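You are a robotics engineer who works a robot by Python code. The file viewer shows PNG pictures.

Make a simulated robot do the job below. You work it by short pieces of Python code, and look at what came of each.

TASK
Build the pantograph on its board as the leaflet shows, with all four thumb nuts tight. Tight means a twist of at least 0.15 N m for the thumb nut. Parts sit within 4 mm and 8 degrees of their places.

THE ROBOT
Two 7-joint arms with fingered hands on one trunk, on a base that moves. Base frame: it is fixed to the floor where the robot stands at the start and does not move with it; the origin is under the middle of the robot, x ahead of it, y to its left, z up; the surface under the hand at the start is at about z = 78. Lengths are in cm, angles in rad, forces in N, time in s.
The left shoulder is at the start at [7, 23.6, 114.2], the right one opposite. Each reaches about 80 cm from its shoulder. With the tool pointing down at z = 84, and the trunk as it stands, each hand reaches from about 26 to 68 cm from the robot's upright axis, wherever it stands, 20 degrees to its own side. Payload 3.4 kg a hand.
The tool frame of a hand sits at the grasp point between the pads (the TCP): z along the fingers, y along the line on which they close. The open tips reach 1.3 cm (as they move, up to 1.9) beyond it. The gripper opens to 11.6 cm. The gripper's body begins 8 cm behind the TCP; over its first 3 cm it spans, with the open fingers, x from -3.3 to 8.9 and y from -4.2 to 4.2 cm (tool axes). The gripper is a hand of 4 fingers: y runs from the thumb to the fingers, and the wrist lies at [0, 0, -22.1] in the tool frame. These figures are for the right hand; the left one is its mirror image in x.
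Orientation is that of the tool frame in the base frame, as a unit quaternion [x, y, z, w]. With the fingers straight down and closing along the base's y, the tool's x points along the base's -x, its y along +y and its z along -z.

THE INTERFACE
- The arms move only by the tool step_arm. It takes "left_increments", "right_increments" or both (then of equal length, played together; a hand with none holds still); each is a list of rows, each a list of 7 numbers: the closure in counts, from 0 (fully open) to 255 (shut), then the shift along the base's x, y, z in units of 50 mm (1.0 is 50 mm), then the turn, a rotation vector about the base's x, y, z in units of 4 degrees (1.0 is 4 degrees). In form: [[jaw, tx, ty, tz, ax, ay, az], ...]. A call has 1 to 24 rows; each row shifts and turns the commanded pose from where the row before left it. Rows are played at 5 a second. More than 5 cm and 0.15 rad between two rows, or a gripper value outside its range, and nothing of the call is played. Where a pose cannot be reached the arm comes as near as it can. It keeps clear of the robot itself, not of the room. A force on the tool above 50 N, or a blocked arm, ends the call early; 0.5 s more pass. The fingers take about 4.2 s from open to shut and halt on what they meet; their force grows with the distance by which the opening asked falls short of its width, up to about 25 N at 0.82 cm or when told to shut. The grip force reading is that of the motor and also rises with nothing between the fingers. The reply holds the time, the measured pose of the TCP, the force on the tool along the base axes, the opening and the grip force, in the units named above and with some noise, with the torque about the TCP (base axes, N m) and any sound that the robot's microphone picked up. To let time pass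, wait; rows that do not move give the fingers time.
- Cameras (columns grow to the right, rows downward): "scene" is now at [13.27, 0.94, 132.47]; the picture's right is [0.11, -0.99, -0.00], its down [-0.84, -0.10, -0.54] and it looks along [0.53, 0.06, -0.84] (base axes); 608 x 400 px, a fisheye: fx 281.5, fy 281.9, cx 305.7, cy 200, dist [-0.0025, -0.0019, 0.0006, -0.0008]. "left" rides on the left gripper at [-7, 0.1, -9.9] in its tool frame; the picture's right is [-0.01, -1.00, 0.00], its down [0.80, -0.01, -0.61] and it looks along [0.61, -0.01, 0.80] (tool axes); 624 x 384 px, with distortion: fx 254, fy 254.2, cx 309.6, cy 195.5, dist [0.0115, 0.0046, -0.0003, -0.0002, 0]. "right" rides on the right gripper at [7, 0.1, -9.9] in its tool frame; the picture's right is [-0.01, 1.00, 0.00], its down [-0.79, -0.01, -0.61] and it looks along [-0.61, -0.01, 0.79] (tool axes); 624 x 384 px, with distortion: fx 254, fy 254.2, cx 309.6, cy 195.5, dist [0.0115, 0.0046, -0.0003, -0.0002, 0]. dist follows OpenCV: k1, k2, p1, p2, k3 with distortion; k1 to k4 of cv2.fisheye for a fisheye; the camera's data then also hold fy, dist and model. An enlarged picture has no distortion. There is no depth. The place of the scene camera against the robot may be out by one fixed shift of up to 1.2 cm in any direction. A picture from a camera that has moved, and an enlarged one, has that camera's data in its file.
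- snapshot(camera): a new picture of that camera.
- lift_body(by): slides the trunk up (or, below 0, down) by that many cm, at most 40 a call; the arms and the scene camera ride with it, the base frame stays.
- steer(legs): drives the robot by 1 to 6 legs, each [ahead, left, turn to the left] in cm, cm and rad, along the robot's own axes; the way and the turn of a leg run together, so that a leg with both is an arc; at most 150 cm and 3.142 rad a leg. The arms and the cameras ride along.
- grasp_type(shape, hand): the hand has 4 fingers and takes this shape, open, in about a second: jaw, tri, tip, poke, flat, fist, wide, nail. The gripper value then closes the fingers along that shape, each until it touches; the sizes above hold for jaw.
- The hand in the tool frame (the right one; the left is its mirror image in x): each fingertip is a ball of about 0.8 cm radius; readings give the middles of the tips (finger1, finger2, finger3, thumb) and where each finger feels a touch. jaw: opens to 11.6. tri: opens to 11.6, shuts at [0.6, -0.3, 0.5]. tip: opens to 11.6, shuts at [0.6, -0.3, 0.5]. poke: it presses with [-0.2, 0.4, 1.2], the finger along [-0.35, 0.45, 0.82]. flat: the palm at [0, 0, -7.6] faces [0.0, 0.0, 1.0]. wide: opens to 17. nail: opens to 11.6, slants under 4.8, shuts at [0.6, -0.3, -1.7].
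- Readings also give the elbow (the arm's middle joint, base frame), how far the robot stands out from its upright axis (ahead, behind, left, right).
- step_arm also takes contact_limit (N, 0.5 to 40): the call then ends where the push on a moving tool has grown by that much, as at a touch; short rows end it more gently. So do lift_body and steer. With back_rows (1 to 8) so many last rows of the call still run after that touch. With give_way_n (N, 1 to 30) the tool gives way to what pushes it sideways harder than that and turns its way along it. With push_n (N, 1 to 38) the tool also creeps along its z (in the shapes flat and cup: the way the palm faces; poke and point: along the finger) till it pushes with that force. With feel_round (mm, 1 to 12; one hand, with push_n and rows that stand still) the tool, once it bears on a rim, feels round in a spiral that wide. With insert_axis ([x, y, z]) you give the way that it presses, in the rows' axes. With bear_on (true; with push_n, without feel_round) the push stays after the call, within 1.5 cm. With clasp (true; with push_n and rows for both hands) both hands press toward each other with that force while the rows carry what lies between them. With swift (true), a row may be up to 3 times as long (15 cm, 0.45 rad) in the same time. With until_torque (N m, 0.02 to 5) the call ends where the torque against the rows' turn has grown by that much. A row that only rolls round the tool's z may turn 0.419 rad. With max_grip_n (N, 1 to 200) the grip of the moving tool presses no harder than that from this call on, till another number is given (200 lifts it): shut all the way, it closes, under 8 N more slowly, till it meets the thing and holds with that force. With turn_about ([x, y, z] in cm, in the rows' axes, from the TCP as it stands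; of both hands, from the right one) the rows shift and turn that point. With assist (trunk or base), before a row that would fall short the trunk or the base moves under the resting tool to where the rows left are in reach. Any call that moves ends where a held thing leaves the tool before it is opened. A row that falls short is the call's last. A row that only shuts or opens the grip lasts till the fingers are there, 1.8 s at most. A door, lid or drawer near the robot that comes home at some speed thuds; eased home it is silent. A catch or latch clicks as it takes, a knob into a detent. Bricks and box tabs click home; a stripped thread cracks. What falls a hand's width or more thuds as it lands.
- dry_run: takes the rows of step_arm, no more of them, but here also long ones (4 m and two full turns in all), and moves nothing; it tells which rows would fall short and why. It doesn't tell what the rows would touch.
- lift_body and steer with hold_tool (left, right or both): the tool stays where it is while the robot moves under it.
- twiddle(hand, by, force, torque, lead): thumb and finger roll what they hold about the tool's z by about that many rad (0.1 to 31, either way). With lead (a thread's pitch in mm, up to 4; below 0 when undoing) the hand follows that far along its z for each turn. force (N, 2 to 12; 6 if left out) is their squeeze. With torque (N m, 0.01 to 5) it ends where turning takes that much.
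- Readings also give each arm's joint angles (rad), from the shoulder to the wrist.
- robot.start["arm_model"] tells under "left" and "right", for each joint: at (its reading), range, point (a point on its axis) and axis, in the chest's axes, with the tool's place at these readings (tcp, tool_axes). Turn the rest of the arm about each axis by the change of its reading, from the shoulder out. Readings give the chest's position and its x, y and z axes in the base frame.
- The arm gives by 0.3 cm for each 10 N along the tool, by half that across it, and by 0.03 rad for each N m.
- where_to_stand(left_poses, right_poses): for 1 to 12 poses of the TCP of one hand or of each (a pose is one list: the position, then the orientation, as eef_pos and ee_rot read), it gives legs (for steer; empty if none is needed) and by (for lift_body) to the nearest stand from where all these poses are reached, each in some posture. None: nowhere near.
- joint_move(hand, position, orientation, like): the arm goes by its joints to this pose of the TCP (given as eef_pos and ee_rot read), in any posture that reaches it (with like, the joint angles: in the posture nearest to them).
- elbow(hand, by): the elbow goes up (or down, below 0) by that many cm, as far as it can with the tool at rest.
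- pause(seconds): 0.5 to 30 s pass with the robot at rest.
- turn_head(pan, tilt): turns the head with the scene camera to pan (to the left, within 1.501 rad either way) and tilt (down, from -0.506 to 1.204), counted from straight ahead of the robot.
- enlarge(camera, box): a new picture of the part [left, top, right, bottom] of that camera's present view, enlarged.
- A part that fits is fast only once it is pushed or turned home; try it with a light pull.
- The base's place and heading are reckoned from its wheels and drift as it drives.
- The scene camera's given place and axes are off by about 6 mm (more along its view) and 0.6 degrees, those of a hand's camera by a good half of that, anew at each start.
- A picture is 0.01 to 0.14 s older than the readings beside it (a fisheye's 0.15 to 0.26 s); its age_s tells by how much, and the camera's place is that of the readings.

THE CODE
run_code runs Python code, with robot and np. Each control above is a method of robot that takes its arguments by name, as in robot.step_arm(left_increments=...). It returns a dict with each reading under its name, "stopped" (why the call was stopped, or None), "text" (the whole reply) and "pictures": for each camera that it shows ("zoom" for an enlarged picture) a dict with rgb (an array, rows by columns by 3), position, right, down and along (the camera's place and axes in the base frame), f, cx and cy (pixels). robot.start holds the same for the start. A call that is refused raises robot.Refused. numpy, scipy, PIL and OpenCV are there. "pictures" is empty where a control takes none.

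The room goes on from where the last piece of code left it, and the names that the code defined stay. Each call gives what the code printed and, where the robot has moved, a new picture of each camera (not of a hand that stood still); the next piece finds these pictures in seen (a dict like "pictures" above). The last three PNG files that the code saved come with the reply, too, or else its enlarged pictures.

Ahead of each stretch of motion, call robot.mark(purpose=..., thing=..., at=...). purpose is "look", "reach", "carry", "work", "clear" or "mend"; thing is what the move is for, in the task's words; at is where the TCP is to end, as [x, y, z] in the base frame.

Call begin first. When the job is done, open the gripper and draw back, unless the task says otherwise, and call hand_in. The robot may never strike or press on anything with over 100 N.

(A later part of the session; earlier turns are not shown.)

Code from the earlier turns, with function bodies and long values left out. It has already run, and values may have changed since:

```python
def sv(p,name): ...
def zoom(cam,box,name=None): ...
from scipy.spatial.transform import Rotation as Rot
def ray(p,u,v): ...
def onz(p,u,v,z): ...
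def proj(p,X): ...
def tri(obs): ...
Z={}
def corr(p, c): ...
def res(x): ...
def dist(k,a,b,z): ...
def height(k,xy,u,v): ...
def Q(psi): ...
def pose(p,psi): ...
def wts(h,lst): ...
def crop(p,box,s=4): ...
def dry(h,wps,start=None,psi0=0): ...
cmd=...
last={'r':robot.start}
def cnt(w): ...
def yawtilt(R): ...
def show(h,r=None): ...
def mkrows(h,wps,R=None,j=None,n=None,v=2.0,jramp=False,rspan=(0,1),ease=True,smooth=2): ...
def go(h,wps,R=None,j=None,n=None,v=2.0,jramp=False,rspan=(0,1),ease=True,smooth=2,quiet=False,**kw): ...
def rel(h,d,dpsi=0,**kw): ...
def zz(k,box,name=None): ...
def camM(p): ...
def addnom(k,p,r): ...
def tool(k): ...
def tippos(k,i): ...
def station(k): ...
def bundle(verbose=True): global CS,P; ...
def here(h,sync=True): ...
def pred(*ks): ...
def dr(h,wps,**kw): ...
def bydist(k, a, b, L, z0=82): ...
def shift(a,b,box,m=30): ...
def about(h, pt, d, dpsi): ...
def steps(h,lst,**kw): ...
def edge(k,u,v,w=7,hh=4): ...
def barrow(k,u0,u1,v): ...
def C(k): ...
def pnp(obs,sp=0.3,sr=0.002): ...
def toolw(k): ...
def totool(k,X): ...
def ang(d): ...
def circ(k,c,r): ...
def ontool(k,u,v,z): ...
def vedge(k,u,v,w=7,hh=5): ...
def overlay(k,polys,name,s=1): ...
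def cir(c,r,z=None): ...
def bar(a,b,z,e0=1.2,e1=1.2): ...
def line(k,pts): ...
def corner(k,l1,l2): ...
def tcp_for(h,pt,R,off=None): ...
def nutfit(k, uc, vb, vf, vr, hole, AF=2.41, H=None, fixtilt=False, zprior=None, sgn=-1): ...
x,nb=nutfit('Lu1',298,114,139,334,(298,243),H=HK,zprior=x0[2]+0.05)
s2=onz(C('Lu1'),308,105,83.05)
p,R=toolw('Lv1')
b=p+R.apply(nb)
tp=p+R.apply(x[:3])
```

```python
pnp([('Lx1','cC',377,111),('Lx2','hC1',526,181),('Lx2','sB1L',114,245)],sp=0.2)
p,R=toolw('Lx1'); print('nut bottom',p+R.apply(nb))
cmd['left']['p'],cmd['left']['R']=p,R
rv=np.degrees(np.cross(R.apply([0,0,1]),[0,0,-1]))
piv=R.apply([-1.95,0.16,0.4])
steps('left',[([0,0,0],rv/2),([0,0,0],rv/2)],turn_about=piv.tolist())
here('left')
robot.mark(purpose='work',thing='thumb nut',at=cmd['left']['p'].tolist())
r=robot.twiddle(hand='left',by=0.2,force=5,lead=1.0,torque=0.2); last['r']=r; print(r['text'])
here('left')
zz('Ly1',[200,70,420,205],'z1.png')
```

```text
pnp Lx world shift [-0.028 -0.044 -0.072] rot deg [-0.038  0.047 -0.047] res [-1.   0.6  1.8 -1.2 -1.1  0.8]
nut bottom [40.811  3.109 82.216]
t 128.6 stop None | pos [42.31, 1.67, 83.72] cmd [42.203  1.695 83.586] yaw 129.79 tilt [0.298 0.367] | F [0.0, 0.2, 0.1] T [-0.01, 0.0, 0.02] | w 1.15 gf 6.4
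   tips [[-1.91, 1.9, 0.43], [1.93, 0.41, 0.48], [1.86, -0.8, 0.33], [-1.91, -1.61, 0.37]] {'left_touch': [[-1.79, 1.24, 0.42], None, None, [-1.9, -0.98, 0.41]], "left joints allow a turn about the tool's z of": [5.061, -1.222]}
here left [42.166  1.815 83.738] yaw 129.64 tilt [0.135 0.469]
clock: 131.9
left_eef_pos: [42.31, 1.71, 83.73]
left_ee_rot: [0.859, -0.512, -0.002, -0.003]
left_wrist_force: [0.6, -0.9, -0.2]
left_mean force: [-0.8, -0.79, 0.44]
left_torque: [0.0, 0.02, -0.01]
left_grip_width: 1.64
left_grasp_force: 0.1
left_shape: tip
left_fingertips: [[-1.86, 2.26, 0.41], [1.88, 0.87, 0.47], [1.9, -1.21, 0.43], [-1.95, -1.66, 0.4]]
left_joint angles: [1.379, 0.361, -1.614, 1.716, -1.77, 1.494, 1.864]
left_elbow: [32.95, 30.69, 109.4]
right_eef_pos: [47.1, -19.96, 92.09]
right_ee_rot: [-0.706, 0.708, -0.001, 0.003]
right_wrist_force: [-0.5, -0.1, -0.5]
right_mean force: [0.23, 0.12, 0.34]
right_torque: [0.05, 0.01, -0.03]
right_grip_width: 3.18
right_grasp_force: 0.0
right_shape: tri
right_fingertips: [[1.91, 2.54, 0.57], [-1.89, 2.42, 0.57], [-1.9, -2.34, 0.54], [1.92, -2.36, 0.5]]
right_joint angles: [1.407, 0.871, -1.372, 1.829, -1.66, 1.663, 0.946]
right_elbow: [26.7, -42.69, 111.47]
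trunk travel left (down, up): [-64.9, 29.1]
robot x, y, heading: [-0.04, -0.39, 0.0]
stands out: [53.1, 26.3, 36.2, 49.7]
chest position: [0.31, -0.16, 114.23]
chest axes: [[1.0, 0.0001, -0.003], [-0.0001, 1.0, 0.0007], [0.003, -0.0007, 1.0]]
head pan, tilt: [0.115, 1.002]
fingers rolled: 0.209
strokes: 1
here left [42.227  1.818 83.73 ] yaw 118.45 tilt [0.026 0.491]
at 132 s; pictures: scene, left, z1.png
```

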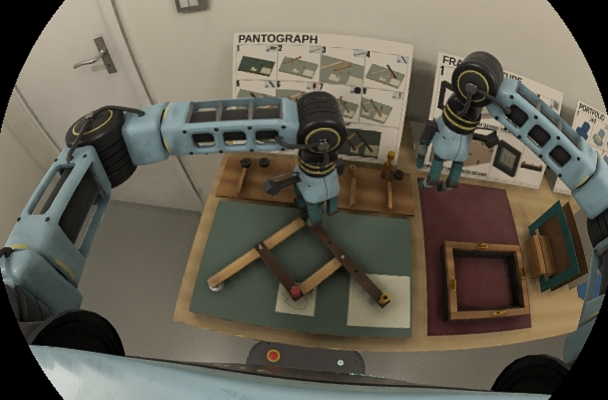

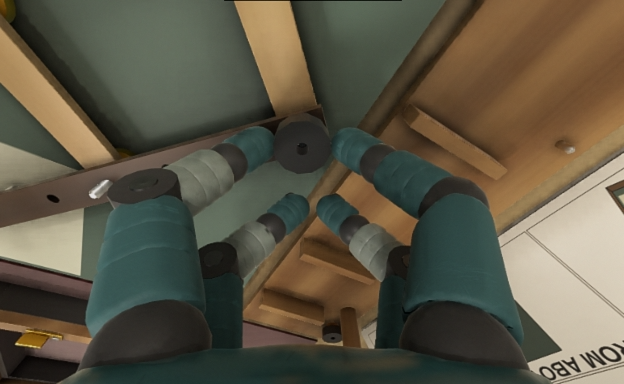

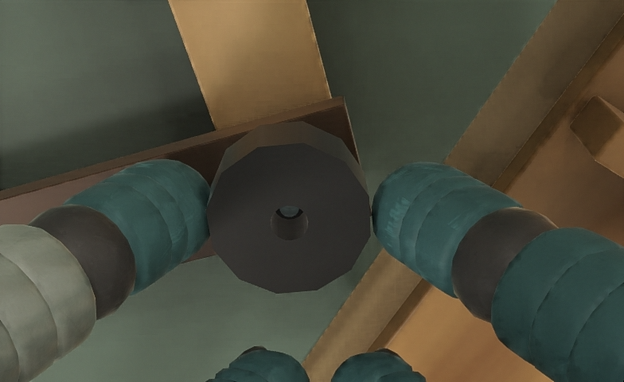

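```python
from scipy.ndimage import map_coordinates, gaussian_filter
def projv(p,X):
    X=X-np.array(p['position']); a=X@np.array(p['along']); return p['cx']+p['f']*(X@np.array(p['right']))/a, p['cy']+p['f']*(X@np.array(p['down']))/a
def findnut(h,zs=(0.0,0.1,0.2,0.3),save='z1.png'):
    k=h[0].upper()+'_nut'; zz(k,[235,95,385,195]); p,R=tool(k); c=C(k); sg=-1 if h=='left' else 1
    im=gaussian_filter(np.sqrt(Z[k]['rgb'].astype(float)),(1,1,0))
    a=np.radians(np.arange(0,360,5)); 
    def samp(Xt):
        u,v=projv(c,p+R.apply(Xt)); return np.stack([map_coordinates(im[...,i],[v,u],order=1,mode='nearest') for i in range(3)],-1)
    U=np.c_[np.cos(a),np.sin(a),0*a]; front=sg*U[:,0]>0.55; rear=sg*U[:,0]<-0.45
    def score(x,w):
        r=1.205/np.cos((a-x[3]+np.pi/12)%(np.pi/6)-np.pi/12); c0=np.array(x[:3])
        g=lambda c0,r: np.minimum(np.linalg.norm(samp(c0+U*(r+w)[:,None])-samp(c0+U*(r-w)[:,None]),axis=1),1.5)
        t=g(c0,r); return t[rear].sum()+t[front].sum()+g(c0+[0,0,0.9],r)[front].sum()+0.4*g(c0,0*r+0.275).sum()
    from scipy.optimize import minimize
    best=max(((score([x,y,0.1,0],0.06),x,y) for x in sg*1.9+np.arange(-0.6,0.61,0.06) for y in np.arange(-0.6,0.61,0.06)))
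    sol=min((minimize(lambda x:-score(x,0.025),[best[1],best[2],0.1,ph],method='Nelder-Mead',options=dict(initial_simplex=np.array([best[1],best[2],0.1,ph])+np.r_[np.zeros((1,4)),np.diag([.04,.04,.15,.1])],xatol=2e-3,fatol=1e-2)) for ph in(-0.17,0,0.17)),key=lambda s:s.fun)
    x=sol.x; ph=(np.degrees(x[3])+15)%30-15
    print('nut in tool',x[:3],'flat phase %.1f'%ph,'score %.1f'%-sol.fun)
    if save:
        b=x[3]+np.radians(np.arange(15,375,30)); V=np.c_[np.cos(b),np.sin(b),0*b]*1.2475+x[:3]
        overlay(k,[(p+R.apply(V),(0,255,0))],save)
    return x[:3],ph
nt,ph=findnut('left')
```

```text
nut in tool [-1.916  0.363 -0.007] flat phase -4.7 score 121.1
at 132 s; pictures: z1.png
```

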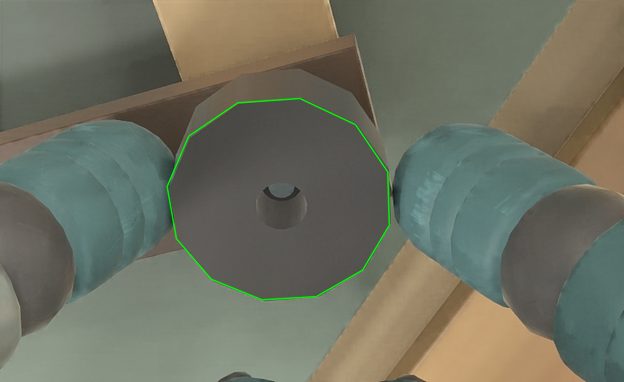

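```python
PIN={'left':np.array([-1.92,0.1,0.4]),'right':np.array([1.92,-0.04,0.4])}
def turn(h,deg,dz=0,per=14,j=None,d=(0,0,0),**kw):
    n=int(min(24,np.ceil(abs(deg)/per)+2)); w=np.ones(n); 
    if n>3: w[0]=w[-1]=0.35; w[1]=w[-2]=0.75
    w/=w.sum(); piv=cmd[h]['R'].apply(PIN[h])
    if j is not None: cmd[h]['j']=j
    d=np.array(d,float)+[0,0,dz]
    rows=[[float(cmd[h]['j']),*map(float,d*a/5),0,0,float(deg*a/4)] for a in w]
    try: r=robot.step_arm(**{h+'_increments':rows},turn_about=piv.tolist(),**kw)
    except robot.Refused as e:
        print('refused',e); return None
    last['r']=r; show(h,r); return r
p,R=here('left')
d=R.apply((nt-PIN['left'])*[1,1,0])
steps('left',[(d,0,255),([0,0,0],)],max_grip_n=5)
r=turn('left',-235,dz=-0.06,per=14,until_torque=0.15)
here('left'); nt,ph=findnut('left')
```

```text
here left [42.227  1.818 83.73 ] yaw 118.45 tilt [0.026 0.491]
t 132.9 stop None | pos [42.08, 1.57, 83.75] cmd [41.997  1.689 83.728] yaw 118.41 tilt [-0.021  0.413] | F [0.9, -0.3, -0.3] T [0.0, -0.02, -0.01] | w 0.99 gf 4.8
   tips [[-1.9, 2.08, 0.5], [1.88, 0.32, 0.41], [1.92, -0.77, 0.41], [-1.82, -1.39, 0.51]] {'left_touch': [[-1.79, 1.56, 0.57], None, None, [-1.86, -0.83, 0.5]], "left joints allow a turn about the tool's z of": [4.887, -1.396]}
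refused row 2 steps farther than a row can; nothing moved
here left [42.031  1.672 83.724] yaw 118.40 tilt [-0.036  0.414]
nut in tool [-1.917  0.362 -0.003] flat phase -4.7 score 129.2
at 133 s; pictures: scene, left, z1.png
```

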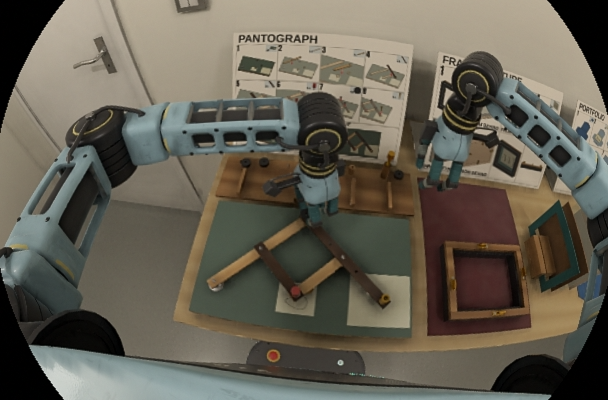

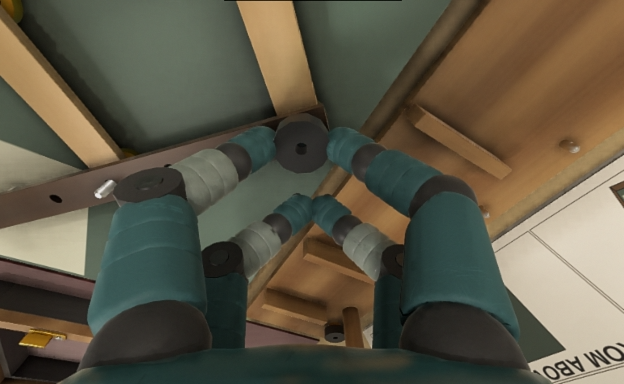

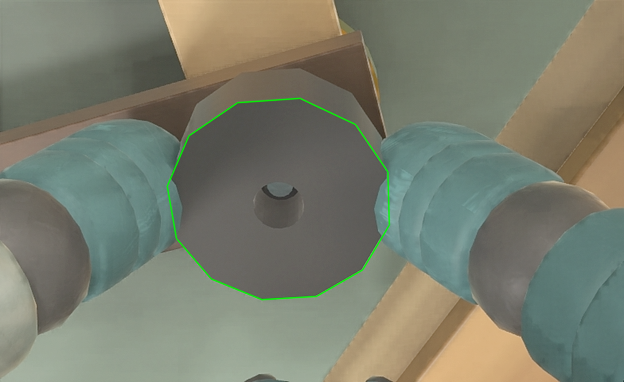

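```python
PIN['left'][:2]=nt[:2]
p,R=tool('L_nut'); print('nut world',p+R.apply(nt))
r=turn('left',-235,dz=-0.06,per=12,until_torque=0.15,swift=True)
p,R=here('left'); nt,ph=findnut('left'); print('nut world',p+R.apply(nt)); print(last['r']['left_joint angles'])
zz('SF',[280,180,330,230],'z2.png'); here('right',False); zz('RD1',[310,255,414,325],'z3.png')
```

```text
nut world [40.801  3.186 83.739]
t 137.8 stop None | pos [41.28, 4.83, 83.71] cmd [42.031  1.672 83.724] yaw -116.66 tilt [-0.473  0.112] | F [0.2, -0.7, 0.5] T [0.03, -0.03, 0.07] | w 0.98 gf 4.6
   tips [[-1.9, 2.08, 0.5], [1.88, 0.32, 0.41], [1.92, -0.77, 0.41], [-1.82, -1.39, 0.51]] {'left_touch': [[-1.92, 1.53, 0.52], None, None, [-1.87, -0.79, 0.51]], "left joints allow a turn about the tool's z of": [0.698, -5.236]}
here left [41.293  5.129 83.788] yaw -116.89 tilt [-0.485  0.123]
nut in tool [-1.914  0.375  0.014] flat phase -8.4 score 112.7
nut world [40.762  3.252 83.774]
[1.51, 0.473, -1.759, 1.829, -1.677, 1.377, -2.238]
here right [ 47.053 -20.131  91.896] yaw 89.94 tilt [ 0.204 -0.119]
at 138 s; pictures: scene, left, z1.png, z2.png, z3.png
```

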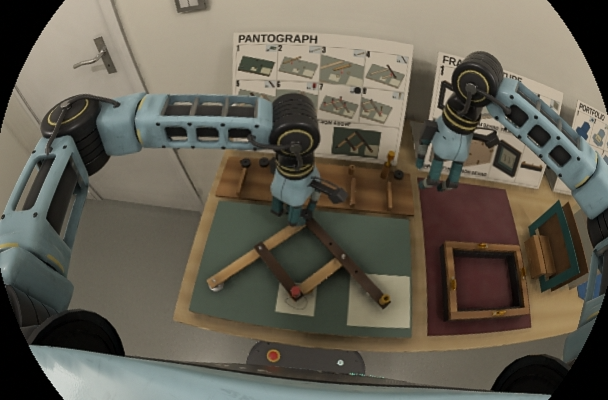

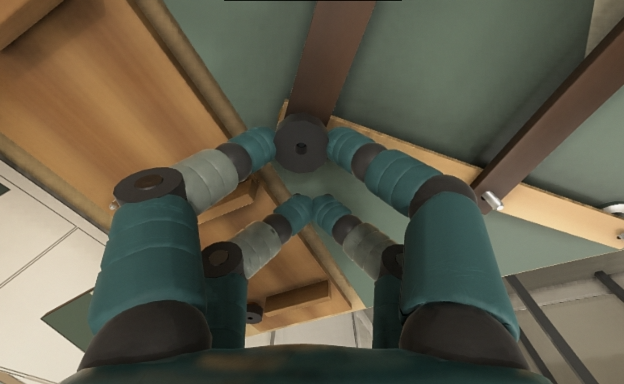

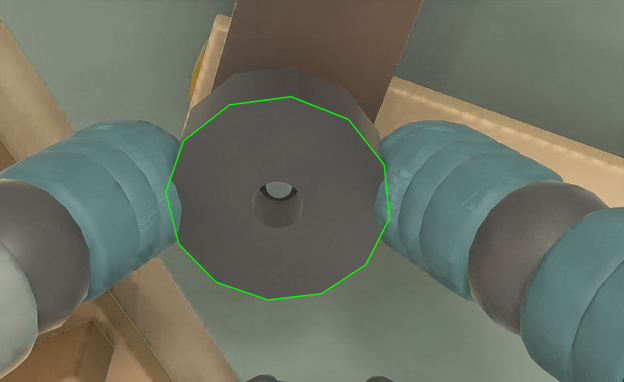

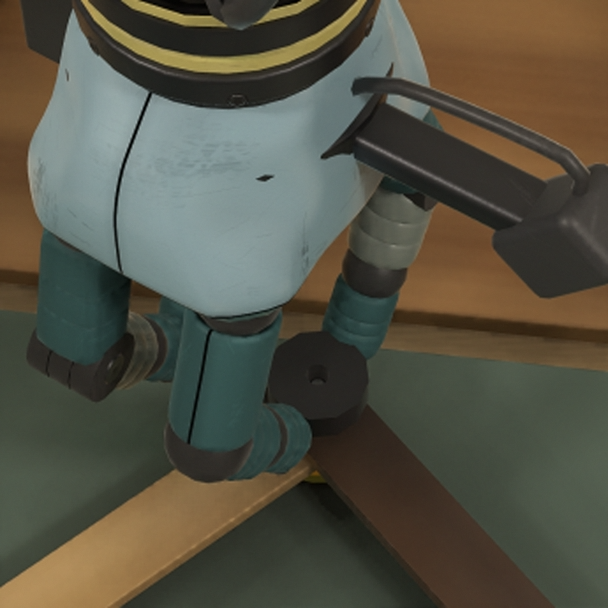

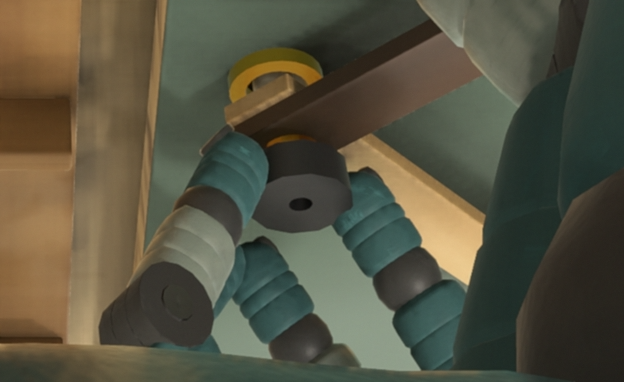

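```python
def studdepth(h,nt):
    # depth of the stud's tip under the nut's top, from its rear edge seen in the hole
    k=h[0].upper()+'_nut'; p,R=tool(k); sg=-1 if h=='left' else 1
    D=np.arange(-0.2,0.95,0.005); X=np.c_[nt[0]-sg*0.15+0*D,nt[1]+0*D,nt[2]+D]; u,v=projv(C(k),p+R.apply(X))
    g=Z[k]['rgb'].astype(float).mean(2); s=np.mean([map_coordinates(g,[v,u+o],order=1) for o in(-2,0,2)],0); ds=np.gradient(gaussian_filter(s,3))
    return D[ds.argmax()]
print('depth',studdepth('left',nt))
NOMP={'left':np.array([-1.92,0.08,0.4]),'right':np.array([1.92,-0.04,0.4])}
def back(h,deg,nt,w=3.7,dz=0,per=20):
    R=cmd[h]['R']; d=R.apply((nt-NOMP[h])*[1,1,0]); d[2]=0
    PIN[h]=NOMP[h].copy()
    steps(h,[(d*0,0,cnt(w))])
    return turn(h,deg,dz=dz,per=per,d=d,swift=True) if np.linalg.norm(d)<0.12 else (steps(h,[(d,)]),turn(h,deg,dz=dz,per=per,swift=True))[1]
r=back('left',270,nt,dz=-0.05)
p,R=here('left'); nt,ph=findnut('left'); print('nut world',p+R.apply(nt),'depth',studdepth('left',nt))
zz('RE1',[310,255,414,325],'z3.png')
```

```text
depth 0.4800000000000006
t 139.1 stop None | pos [41.26, 4.88, 83.75] cmd [41.293  5.129 83.788] yaw -116.66 tilt [-0.473  0.112] | F [0.1, 0.7, -1.0] T [0.03, -0.02, 0.01] | w 3.7 gf 0.0
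   tips [[-1.86, 2.79, 0.51], [1.97, 2.58, 0.53], [1.91, -2.63, 0.39], [-1.9, -2.67, 0.44]] {'left_mean force': [0.33, -0.18, 0.01], 'right_mean force': [-0.05, -0.17, -0.16], "left joints allow a turn about the tool's z of": [0.698, -5.236]}
t 139.7 stop None | pos [41.53, 4.9, 83.58] cmd [41.559  5.001 83.788] yaw -116.66 tilt [-0.473  0.112] | F [0.1, 0.4, -0.2] T [-0.04, -0.03, -0.01] | w 3.7 gf 0.0
   tips [[-1.89, 2.72, 0.46], [1.97, 2.58, 0.53], [1.91, -2.63, 0.39], [-1.9, -2.67, 0.44]] {"left joints allow a turn about the tool's z of": [0.698, -5.236]}
t 143.5 stop None | pos [42.76, 2.16, 83.8] cmd [41.559  5.001 83.788] yaw 153.29 tilt [0.302 0.282] | F [-0.4, 0.1, -0.5] T [0.03, 0.01, -0.01] | w 3.71 gf 0.1
   tips [[-1.89, 2.72, 0.46], [1.97, 2.58, 0.53], [1.91, -2.63, 0.39], [-1.9, -2.67, 0.44]] {"left joints allow a turn about the tool's z of": [5.411, -0.524]}
here left [42.54   2.374 83.776] yaw 153.23 tilt [0.205 0.508]
nut in tool [-2.097  0.094 -0.027] flat phase -8.2 score 108.7
nut world [40.625  3.235 83.804] depth 0.4850000000000006
at 143 s; pictures: scene, left, z1.png, z3.png
```

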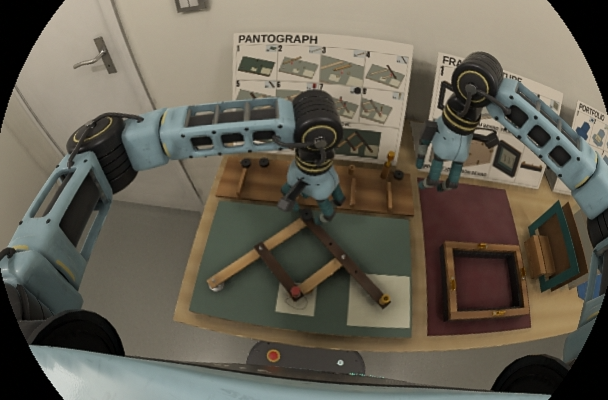

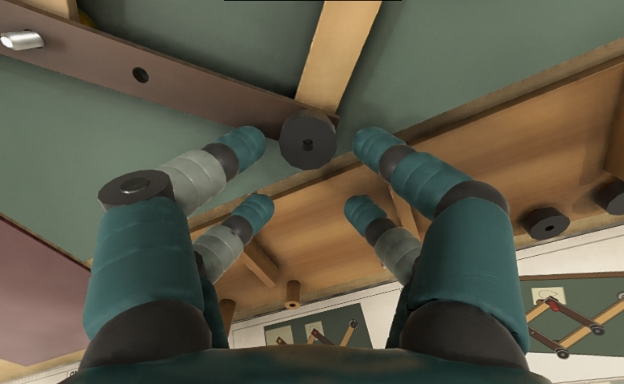

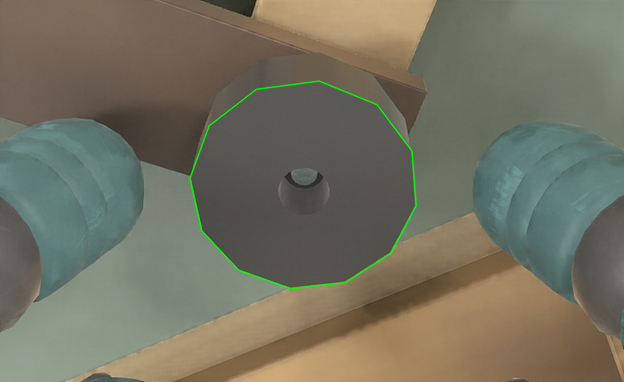

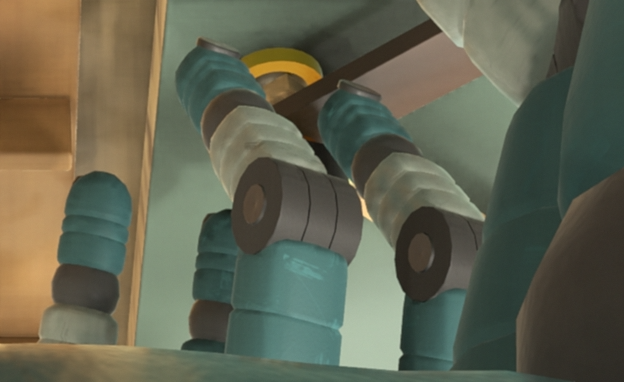

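```python
def regrip(h,nt,ph,g=5,ztop=0.05):
    R=cmd[h]['R']; d=R.apply((nt-NOMP[h])*[1,1,0]); d[2]=np.clip(-(nt[2]-ztop),-0.2,0.1)*0.7
    PIN[h]=NOMP[h].copy()
    steps(h,[(d,-ph,cnt(3.2)),([0,0,0],0,255),([0,0,0],)],max_grip_n=g,turn_about=R.apply(PIN[h]).tolist()) if abs(ph)<8.4 else \
    steps(h,[(d/2,-ph/2),(d/2,-ph/2,cnt(3.2)),([0,0,0],0,255),([0,0,0],)],max_grip_n=g,turn_about=R.apply(PIN[h]).tolist())
def look(h,save='z1.png'):
    p,R=here(h); nt,ph=findnut(h,save=save); print('nut world',p+R.apply(nt),'depth %.2f'%studdepth(h,nt)); return nt,ph
regrip('left',nt,ph,ztop=0.0)
nt,ph=look('left','z2.png'); PIN['left'][:2]=nt[:2]
r=turn('left',-285,dz=-0.1,per=14,until_torque=0.13,swift=True)
nt,ph=look('left')
zz('RF1',[310,255,414,325],'z3.png')
```

```text
t 145.9 stop None | pos [42.68, 2.67, 83.72] cmd [42.376  2.442 83.795] yaw 161.47 tilt [0.092 0.565] | F [0.7, -0.5, 0.4] T [0.01, 0.0, -0.04] | w 1.28 gf 5.5
   tips [[-1.91, 2.0, 0.52], [1.87, 0.61, 0.35], [1.9, -0.62, 0.3], [-1.94, -1.54, 0.41]] {'left_mean force': [-0.01, 0.02, 0.03], 'left_touch': [[-1.78, 1.48, 0.33], None, None, [-2.01, -0.94, 0.47]], 'right_mean force': [0.13, 0.1, -0.12], "left joints allow a turn about the tool's z of": [5.585, -0.698]}
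here left [42.498  2.843 83.774] yaw 161.28 tilt [0.039 0.548]
nut in tool [-1.802  0.246  0.019] flat phase -1.8 score 103.5
nut world [40.713  3.188 83.758] depth 0.45
t 151.0 stop None | pos [41.51, 4.56, 83.67] cmd [42.498  2.843 83.774] yaw -123.54 tilt [-0.163  0.303] | F [1.4, -0.3, 0.0] T [-0.03, 0.01, 0.06] | w 1.25 gf 5.6
   tips [[-1.98, 1.97, 0.39], [1.87, 0.61, 0.35], [1.9, -0.62, 0.3], [-1.94, -1.54, 0.41]] {'left_touch': [[-1.79, 1.47, 0.55], None, None, [-1.93, -0.92, 0.39]], "left joints allow a turn about the tool's z of": [0.524, -5.411]}
here left [41.436  4.731 83.663] yaw -123.45 tilt [-0.281  0.206]
nut in tool [-1.859  0.227 -0.058] flat phase -5.0 score 96.0
nut world [40.601  3.055 83.718] depth 0.39
at 151 s; pictures: scene, left, z2.png, z1.png, z3.png
```

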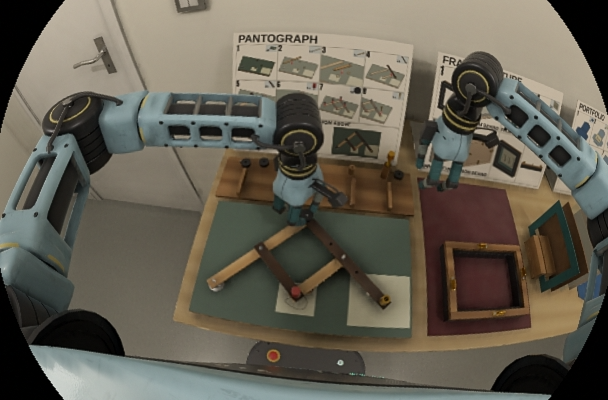

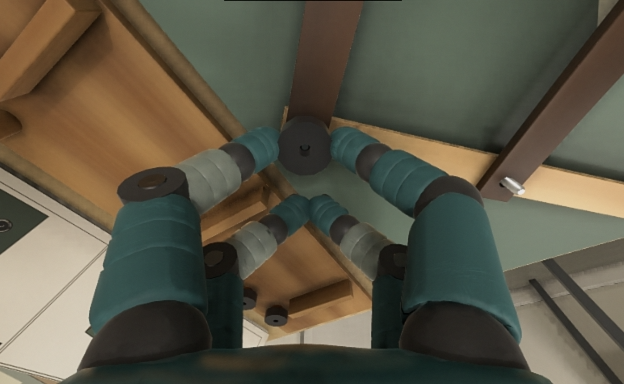

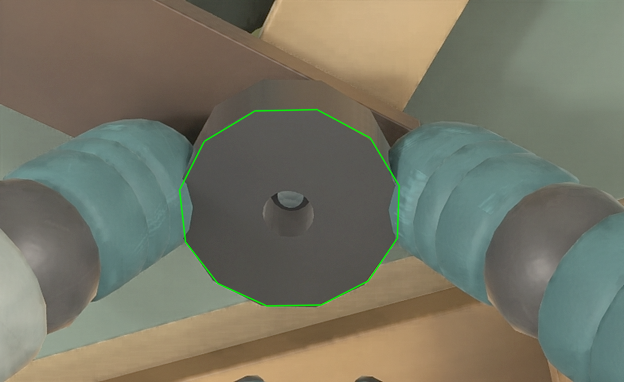

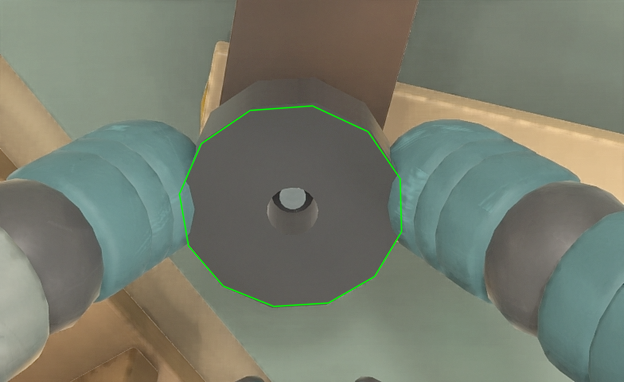

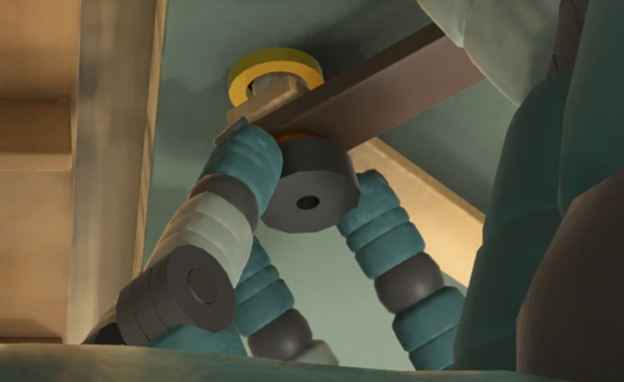

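```python
steps('left',[([0,0,0],0,cnt(3.7))])
nt,ph=look('left')
zz('RG1',[310,255,414,325],'z3.png')
print(shift('RA1','RG1',(228,45,325,62)),shift('RA1','RG1',(215,85,262,125)))
```

```text
t 152.2 stop None | pos [41.49, 4.59, 83.71] cmd [41.436  4.731 83.663] yaw -123.44 tilt [-0.163  0.303] | F [-0.6, 0.0, -0.5] T [0.01, -0.01, -0.02] | w 3.63 gf 0.1
   tips [[-1.94, 2.66, 0.54], [1.91, 2.6, 0.56], [1.84, -2.53, 0.46], [-1.92, -2.73, 0.58]] {'left_mean force': [0.55, 0.03, 0.26], 'right_mean force': [0.09, 0.21, 0.18], "left joints allow a turn about the tool's z of": [0.524, -5.411]}
here left [41.413  4.767 83.701] yaw -123.40 tilt [-0.33   0.219]
nut in tool [-1.675  0.326  0.117] flat phase -3.0 score 122.5
nut world [40.762  3.19  83.581] depth 0.42
(0, 0, 0.99) (0, 1, 0.85)
at 152 s; pictures: scene, left, z1.png, z3.png
```

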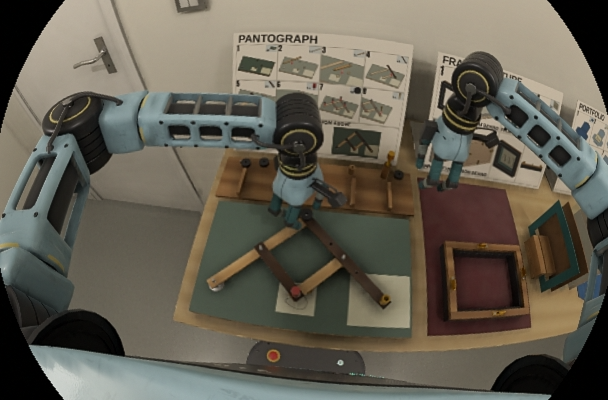

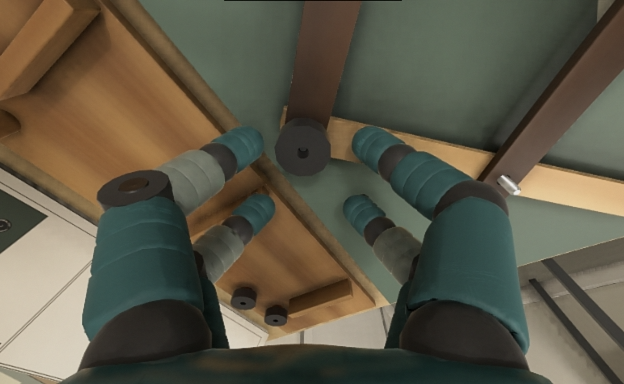

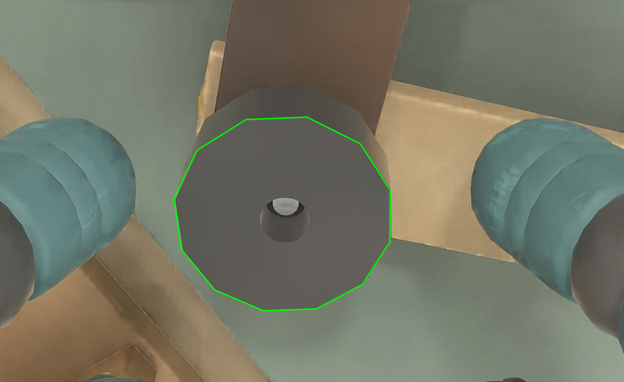

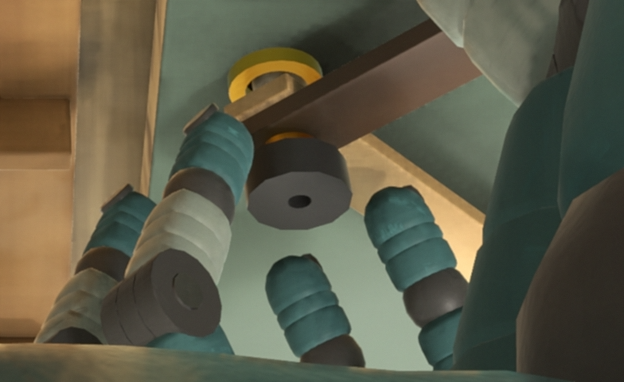

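```python
NOMP['left']=np.array([-1.9,0.12,0.4])
def swing(h,deg,nt,ph,ztop=0.12,gain=0.8):
    R=cmd[h]['R']; d=R.apply((nt-NOMP[h])*[1,1,0])*gain; d[2]=np.clip(-(nt[2]-ztop),-0.2,0.2)
    PIN[h]=NOMP[h].copy()
    return turn(h,deg-ph,per=20,d=d,swift=True)
def pinch(h,nt,ph,g=5):
    R=cmd[h]['R']; e=(nt-NOMP[h])*[1,1,0]
    if abs(e[0])>0.16 or abs(e[1])>0.25: steps(h,[(R.apply(e)*[0.6,0.6,0],),([0,0,0],0,255),([0,0,0],)],max_grip_n=g)
    else: steps(h,[([0,0,0],0,255),([0,0,0],)],max_grip_n=g)
swing('left',270,nt,ph)
nt,ph=look('left','z2.png')
pinch('left',nt,ph)
nt,ph=look('left','z2.png'); PIN['left'][:2]=(nt[:2]+NOMP['left'][:2])/2
r=turn('left',-275,dz=-0.14,per=14,until_torque=0.13,swift=True)
nt,ph=look('left')
zz('RF1',[310,255,414,325],'z3.png')
```

```text
t 155.9 stop None | pos [42.52, 2.28, 83.69] cmd [41.413  4.767 83.701] yaw 149.40 tilt [0.01  0.472] | F [0.0, -0.2, -0.1] T [0.01, 0.01, 0.02] | w 3.63 gf 0.0
   tips [[-1.94, 2.66, 0.54], [1.91, 2.6, 0.56], [1.96, -2.73, 0.55], [-1.92, -2.73, 0.58]] {"left joints allow a turn about the tool's z of": [5.411, -0.873]}
here left [42.346  2.286 83.79 ] yaw 149.37 tilt [-0.165  0.379]
nut in tool [-1.977  0.133  0.099] flat phase -1.5 score 112.2
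nut world [40.577  3.179 83.702] depth 0.43
t 157.8 stop None | pos [42.52, 2.27, 83.68] cmd [42.346  2.286 83.79 ] yaw 149.26 tilt [0.011 0.472] | F [-0.6, -0.2, 0.6] T [0.03, 0.03, -0.03] | w 1.26 gf 5.1
   tips [[-1.94, 1.78, 0.6], [1.89, 0.58, 0.36], [1.91, -0.56, 0.4], [-1.83, -1.69, 0.51]] {'left_mean force': [-0.25, 0.02, 0.05], 'left_touch': [[-1.85, 1.16, 0.54], None, None, [-1.87, -1.11, 0.46]], 'right_mean force': [-0.09, 0.03, 0.01], "left joints allow a turn about the tool's z of": [5.411, -0.873]}
here left [42.347  2.277 83.77 ] yaw 149.18 tilt [-0.151  0.391]
nut in tool [-1.919  0.063  0.067] flat phase -1.6 score 110.6
nut world [40.666  3.207 83.714] depth 0.43
t 162.8 stop None | pos [41.84, 4.7, 83.6] cmd [42.347  2.277 83.77 ] yaw -125.23 tilt [-0.158  0.305] | F [-0.1, -0.5, 0.8] T [-0.05, 0.02, 0.06] | w 1.24 gf 4.4
   tips [[-1.94, 1.78, 0.6], [1.89, 0.58, 0.36], [1.91, -0.56, 0.4], [-1.83, -1.69, 0.51]] {'left_touch': [[-1.84, 1.17, 0.47], None, None, [-1.88, -1.02, 0.6]], "left joints allow a turn about the tool's z of": [0.524, -5.411]}
here left [41.833  4.694 83.666] yaw -125.37 tilt [-0.162  0.167]
nut in tool [-1.909  0.064  0.077] flat phase -4.1 score 112.5
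nut world [40.78   3.101 83.587] depth 0.36
at 163 s; pictures: scene, left, z2.png, z1.png, z3.png
```

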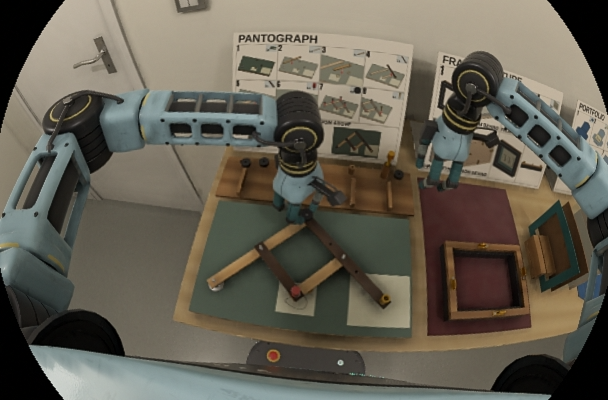

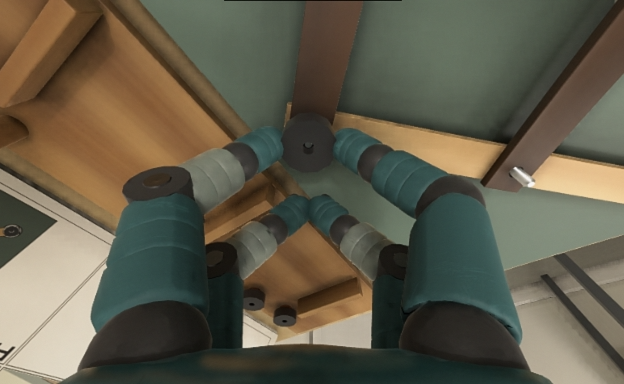

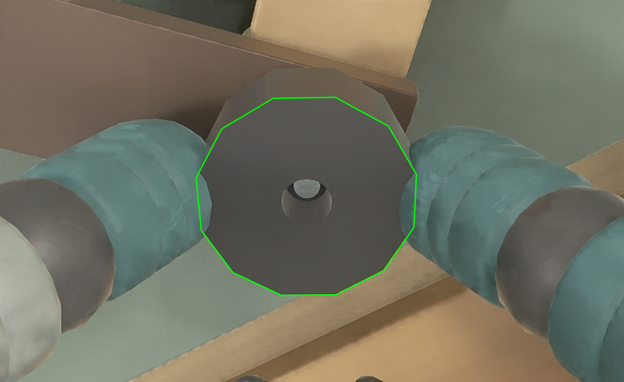

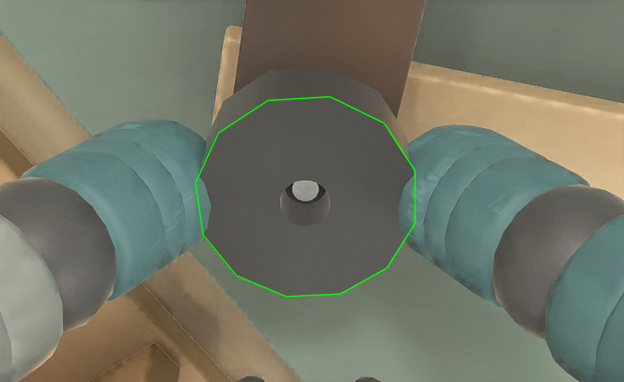

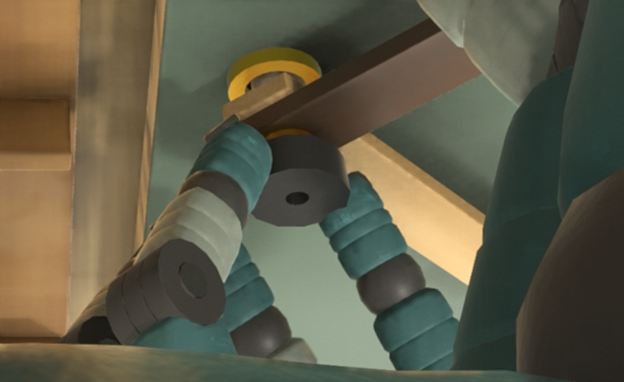

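```python
import io,contextlib
def tnut(h,r=None):
    r=r or last['r']; R=Rot.from_quat(r[h+'_ee_rot']); F=np.array(r.get(h+'_mean force',r[h+'_wrist_force']))
    return (np.array(r[h+'_torque'])-np.cross(R.apply(PIN[h])/100,F))[2]
def cycle(h,nt,ph,up=270,down=-273,g=5,ztop=0.13,dz=-0.11,ut=0.13):
    with contextlib.redirect_stdout(io.StringIO()):
        steps(h,[([0,0,0],0,cnt(3.7))])
        n0,p0=look(h,None)
        swing(h,up,n0,p0,ztop=ztop,gain=0.5)
        n1,p1=look(h,None)
        if np.linalg.norm((n1-NOMP[h])[:2])>0.5: raise Exception('nut off %s'%n1)
        pinch(h,n1,p1,g)
        n2,p2=look(h,'z2.png'); PIN[h][:2]=(n2[:2]+NOMP[h][:2])/2
        r=turn(h,down,dz=dz,per=14,until_torque=ut,swift=True)
    print('open',n0,round(p0,1),'back',n1,round(p1,1),'pinched',n2,round(p2,1))
    show(h); print('twist %.3f'%tnut(h))
    nt,ph=look(h); return nt,ph,r
for i in range(2):
    nt,ph,r=cycle('left',nt,ph,g=7)
    if r['stopped'] or tnut('left')>0.1: break
zz('RF1',[310,255,414,325],'z3.png')
```

```text
open [-1.867  0.038  0.07 ] -4.9 back [-1.991  0.232 -0.054] 0.9 pinched [-1.949 -0.002 -0.065] 1.0
t 175.1 stop None | pos [42.06, 4.57, 83.44] cmd [42.488  2.29  83.476] yaw -123.44 tilt [-0.566  0.086] | F [0.3, 0.8, 2.1] T [-0.03, -0.03, 0.01] | w 1.43 gf 6.5
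   tips [[-1.95, 1.74, 0.48], [1.94, 0.51, 0.4], [1.92, -0.64, 0.47], [-1.89, -1.62, 0.47]] {'left_touch': [[-1.8, 1.15, 0.5], None, None, [-1.87, -1.13, 0.46]], "left joints allow a turn about the tool's z of": [0.524, -5.411]}
twist 0.013
here left [41.852  4.726 83.437] yaw -123.51 tilt [-0.574  0.143]
nut in tool [-1.948  0.025 -0.086] flat phase -3.2 score 113.6
nut world [40.798  3.088 83.53 ] depth 0.30
open [-1.977  0.03  -0.168] -2.8 back [-1.922  0.191  0.005] -0.9 pinched [-1.928  0.117  0.042] -1.1
t 185.5 stop stopped in row 11 (left hand): the torque grew by the amount asked; the commanded pose is now the measured one | pos [39.38, 2.11, 83.53] cmd [42.669  2.332 83.502] yaw 26.93 tilt [ 0.499 -0.116] | F [0.3, 0.8, 1.4] T [0.0, -0.01, 0.06] | w 1.3 gf 7.0
   tips [[-1.92, 1.77, 0.34], [1.88, 0.68, 0.44], [1.87, -0.37, 0.37], [-1.9, -1.66, 0.39]] {'left_touch': [[-1.95, 1.3, 0.43], None, None, [-1.8, -1.16, 0.45]], "left joints allow a turn about the tool's z of": [3.316, -2.967], 'stopped in row 11 (left hand)': 'the torque grew by the amount asked; the commanded pose is now the measured one'}
twist 0.050
here left [39.405  2.196 83.481] yaw 26.78 tilt [ 0.516 -0.121]
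nut in tool [-1.8    0.083  0.005] flat phase 8.1 score 131.0
nut world [40.974  3.081 83.488] depth 0.28
at 186 s; pictures: scene, left, z2.png, z1.png, z3.png
```

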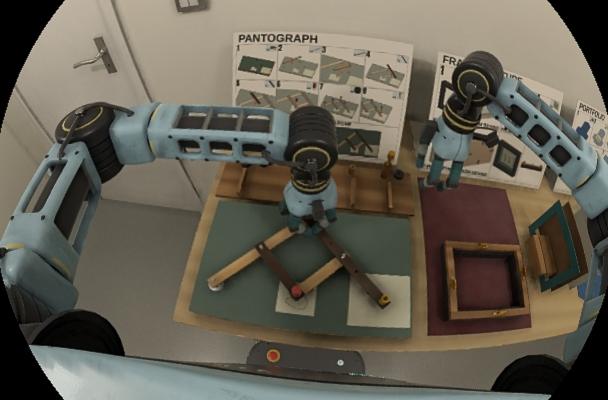

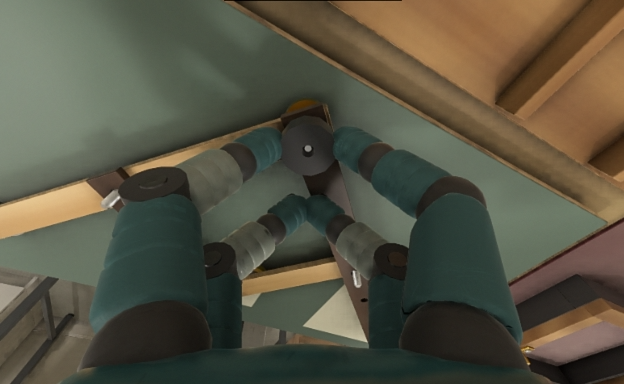

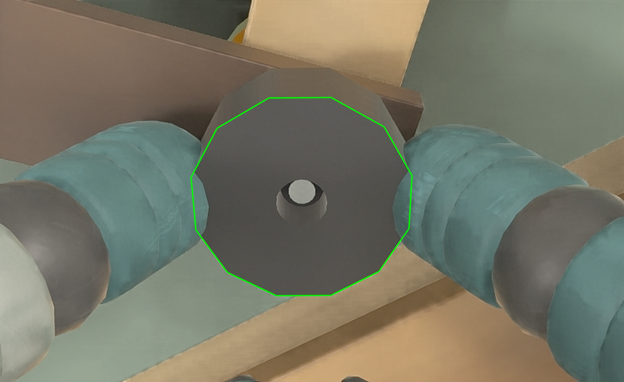

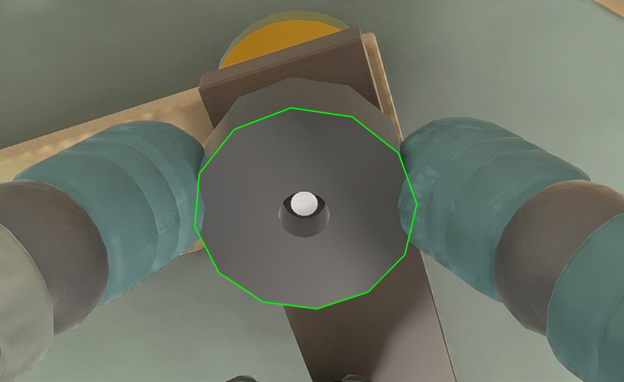

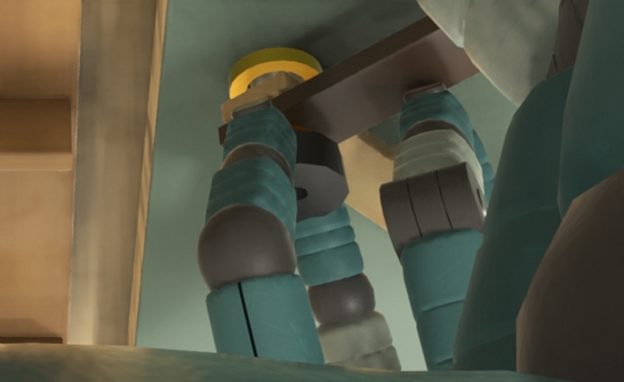

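```python
h='left'
steps(h,[([0,0,0],0,cnt(3.4))])
n0,p0=look(h,None)
R=cmd[h]['R']; d=R.apply((n0-NOMP[h])*[1,1,0])*0.7; d[2]=np.clip(0.14-n0[2],-0.1,0.2); PIN[h]=NOMP[h].copy()
tv=R.apply([0,1,0])*2.5
print('free pair rises',(Rot.from_rotvec(np.radians(tv))*R).apply([3.8,0,0])[2]-R.apply([3.8,0,0])[2])
steps(h,[(d/2,(tv+[0,0,-p0])/2),(d/2,(tv+[0,0,-p0])/2)],turn_about=R.apply(PIN[h]).tolist())
nt,ph=look(h)
```

```text
t 186.9 stop None | pos [39.37, 2.1, 83.49] cmd [39.405  2.196 83.481] yaw 26.82 tilt [ 0.499 -0.117] | F [0.0, -0.6, 0.2] T [-0.04, -0.01, 0.02] | w 3.53 gf 0.0
   tips [[-1.85, 2.65, 0.51], [1.87, 2.58, 0.51], [2.01, -2.63, 0.48], [-1.82, -2.49, 0.55]] {'left_mean force': [0.26, 0.14, 0.63], 'right_mean force': [-0.03, -0.01, 0.09], "left joints allow a turn about the tool's z of": [3.316, -2.967]}
here left [39.402  2.182 83.437] yaw 26.69 tilt [ 0.471 -0.142]
nut in tool [-1.815  0.105 -0.024] flat phase 8.1 score 129.6
nut world [40.977  3.091 83.472] depth 0.29
free pair rises 0.16577011117304968
t 187.8 stop None | pos [39.18, 2.16, 83.81] cmd [39.354  2.146 83.601] yaw 18.63 tilt [-1.999 -1.256] | F [0.9, -0.3, -0.3] T [-0.02, 0.01, 0.02] | w 3.47 gf 0.1
   tips [[-1.86, 2.53, 0.51], [1.87, 2.58, 0.51], [1.95, -2.59, 0.51], [-1.82, -2.49, 0.55]] {"left joints allow a turn about the tool's z of": [3.142, -2.793]}
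here left [39.047  2.28  83.784] yaw 18.52 tilt [-1.923 -1.117]
nut in tool [-1.962  0.15   0.212] flat phase 0.4 score 111.1
nut world [40.851  3.041 83.496] depth 0.30
at 188 s; pictures: scene, left, z1.png
```

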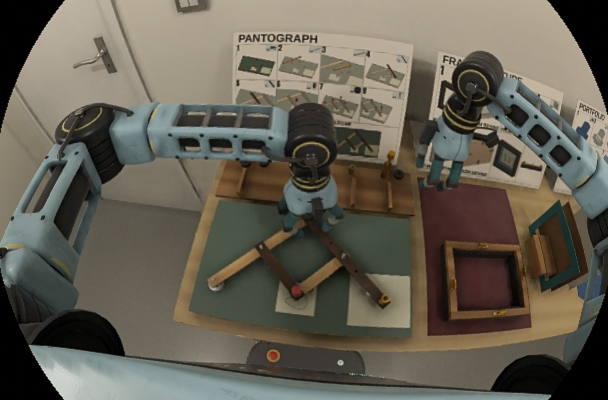

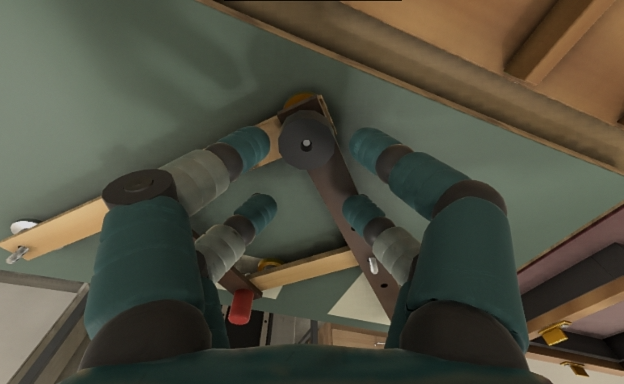

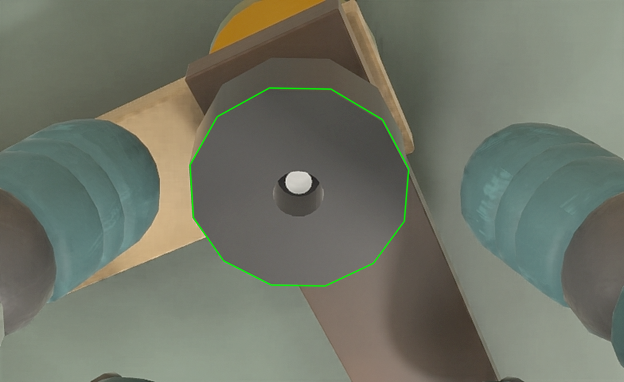

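```python
steps(h,[([0,0,-0.1],0,255),([0,0,0],),([0,0,0],)],max_grip_n=16)
print('twist %.3f'%tnut(h))
nt,ph=look(h,'z2.png'); PIN[h][:2]=nt[:2]
def tighten(h,deg,per=2.5,ut=0.2,dz=0):
    n=int(min(22,np.ceil(abs(deg)/per))); piv=cmd[h]['R'].apply(PIN[h])
    rows=[[255.,0,0,dz/n/5,0,0,-deg/n/4]]*n+[[255.,0,0,0,0,0,0]]*2
    kw=dict(until_torque=ut) if ut else {}
    r=robot.step_arm(**{h+'_increments':rows},turn_about=piv.tolist(),**kw); last['r']=r; show(h); print('twist %.3f'%tnut(h)); return r
r=tighten(h,45)
nt,ph=look(h)
zz('RF1',[310,255,414,325],'z3.png')
```

```text
t 188.9 stop None | pos [39.15, 2.42, 83.66] cmd [39.047  2.28  83.684] yaw 18.63 tilt [-2.017 -1.143] | F [-0.7, 0.1, -0.5] T [0.02, -0.03, 0.01] | w 1.72 gf 0.0
   tips [[-1.92, 2.06, 0.39], [1.91, 1.2, 0.56], [1.95, -1.27, 0.48], [-1.97, -1.95, 0.5]] {'left_mean force': [-0.09, -0.14, 0.37], 'right_mean force': [0.17, 0.41, -0.18], "left joints allow a turn about the tool's z of": [3.142, -2.793]}
twist 0.012
here left [39.105  2.395 83.583] yaw 18.61 tilt [-1.898 -1.142]
nut in tool [-1.981  0.169  0.102] flat phase -0.2 score 118.2
nut world [40.923  3.185 83.405] depth 0.29
t 194.1 stop stopped in row 14 (left hand): the torque grew by the amount asked; the commanded pose is now the measured one | pos [38.96, 3.42, 83.56] cmd [39.105  2.395 83.583] yaw -12.07 tilt [-2.315 -0.101] | F [0.0, 0.1, 0.6] T [-0.01, 0.0, 0.2] | w 1.35 gf 15.9
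   tips [[-1.96, 1.74, 0.47], [1.95, 0.51, 0.35], [1.91, -0.46, 0.26], [-1.87, -1.65, 0.47]] {'left_touch': [[-1.84, 1.3, 0.4], None, None, [-1.83, -1.1, 0.41]], "left joints allow a turn about the tool's z of": [2.618, -3.316], 'stopped in row 14 (left hand)': 'the torque grew by the amount asked; the commanded pose is now the measured one'}
twist 0.198
here left [39.049  3.437 83.619] yaw -12.34 tilt [-2.179  0.056]
nut in tool [-1.914  0.163  0.033] flat phase 0.4 score 116.1
nut world [40.951  3.188 83.514] depth 0.30
at 194 s; pictures: scene, left, z2.png, z1.png, z3.png
```

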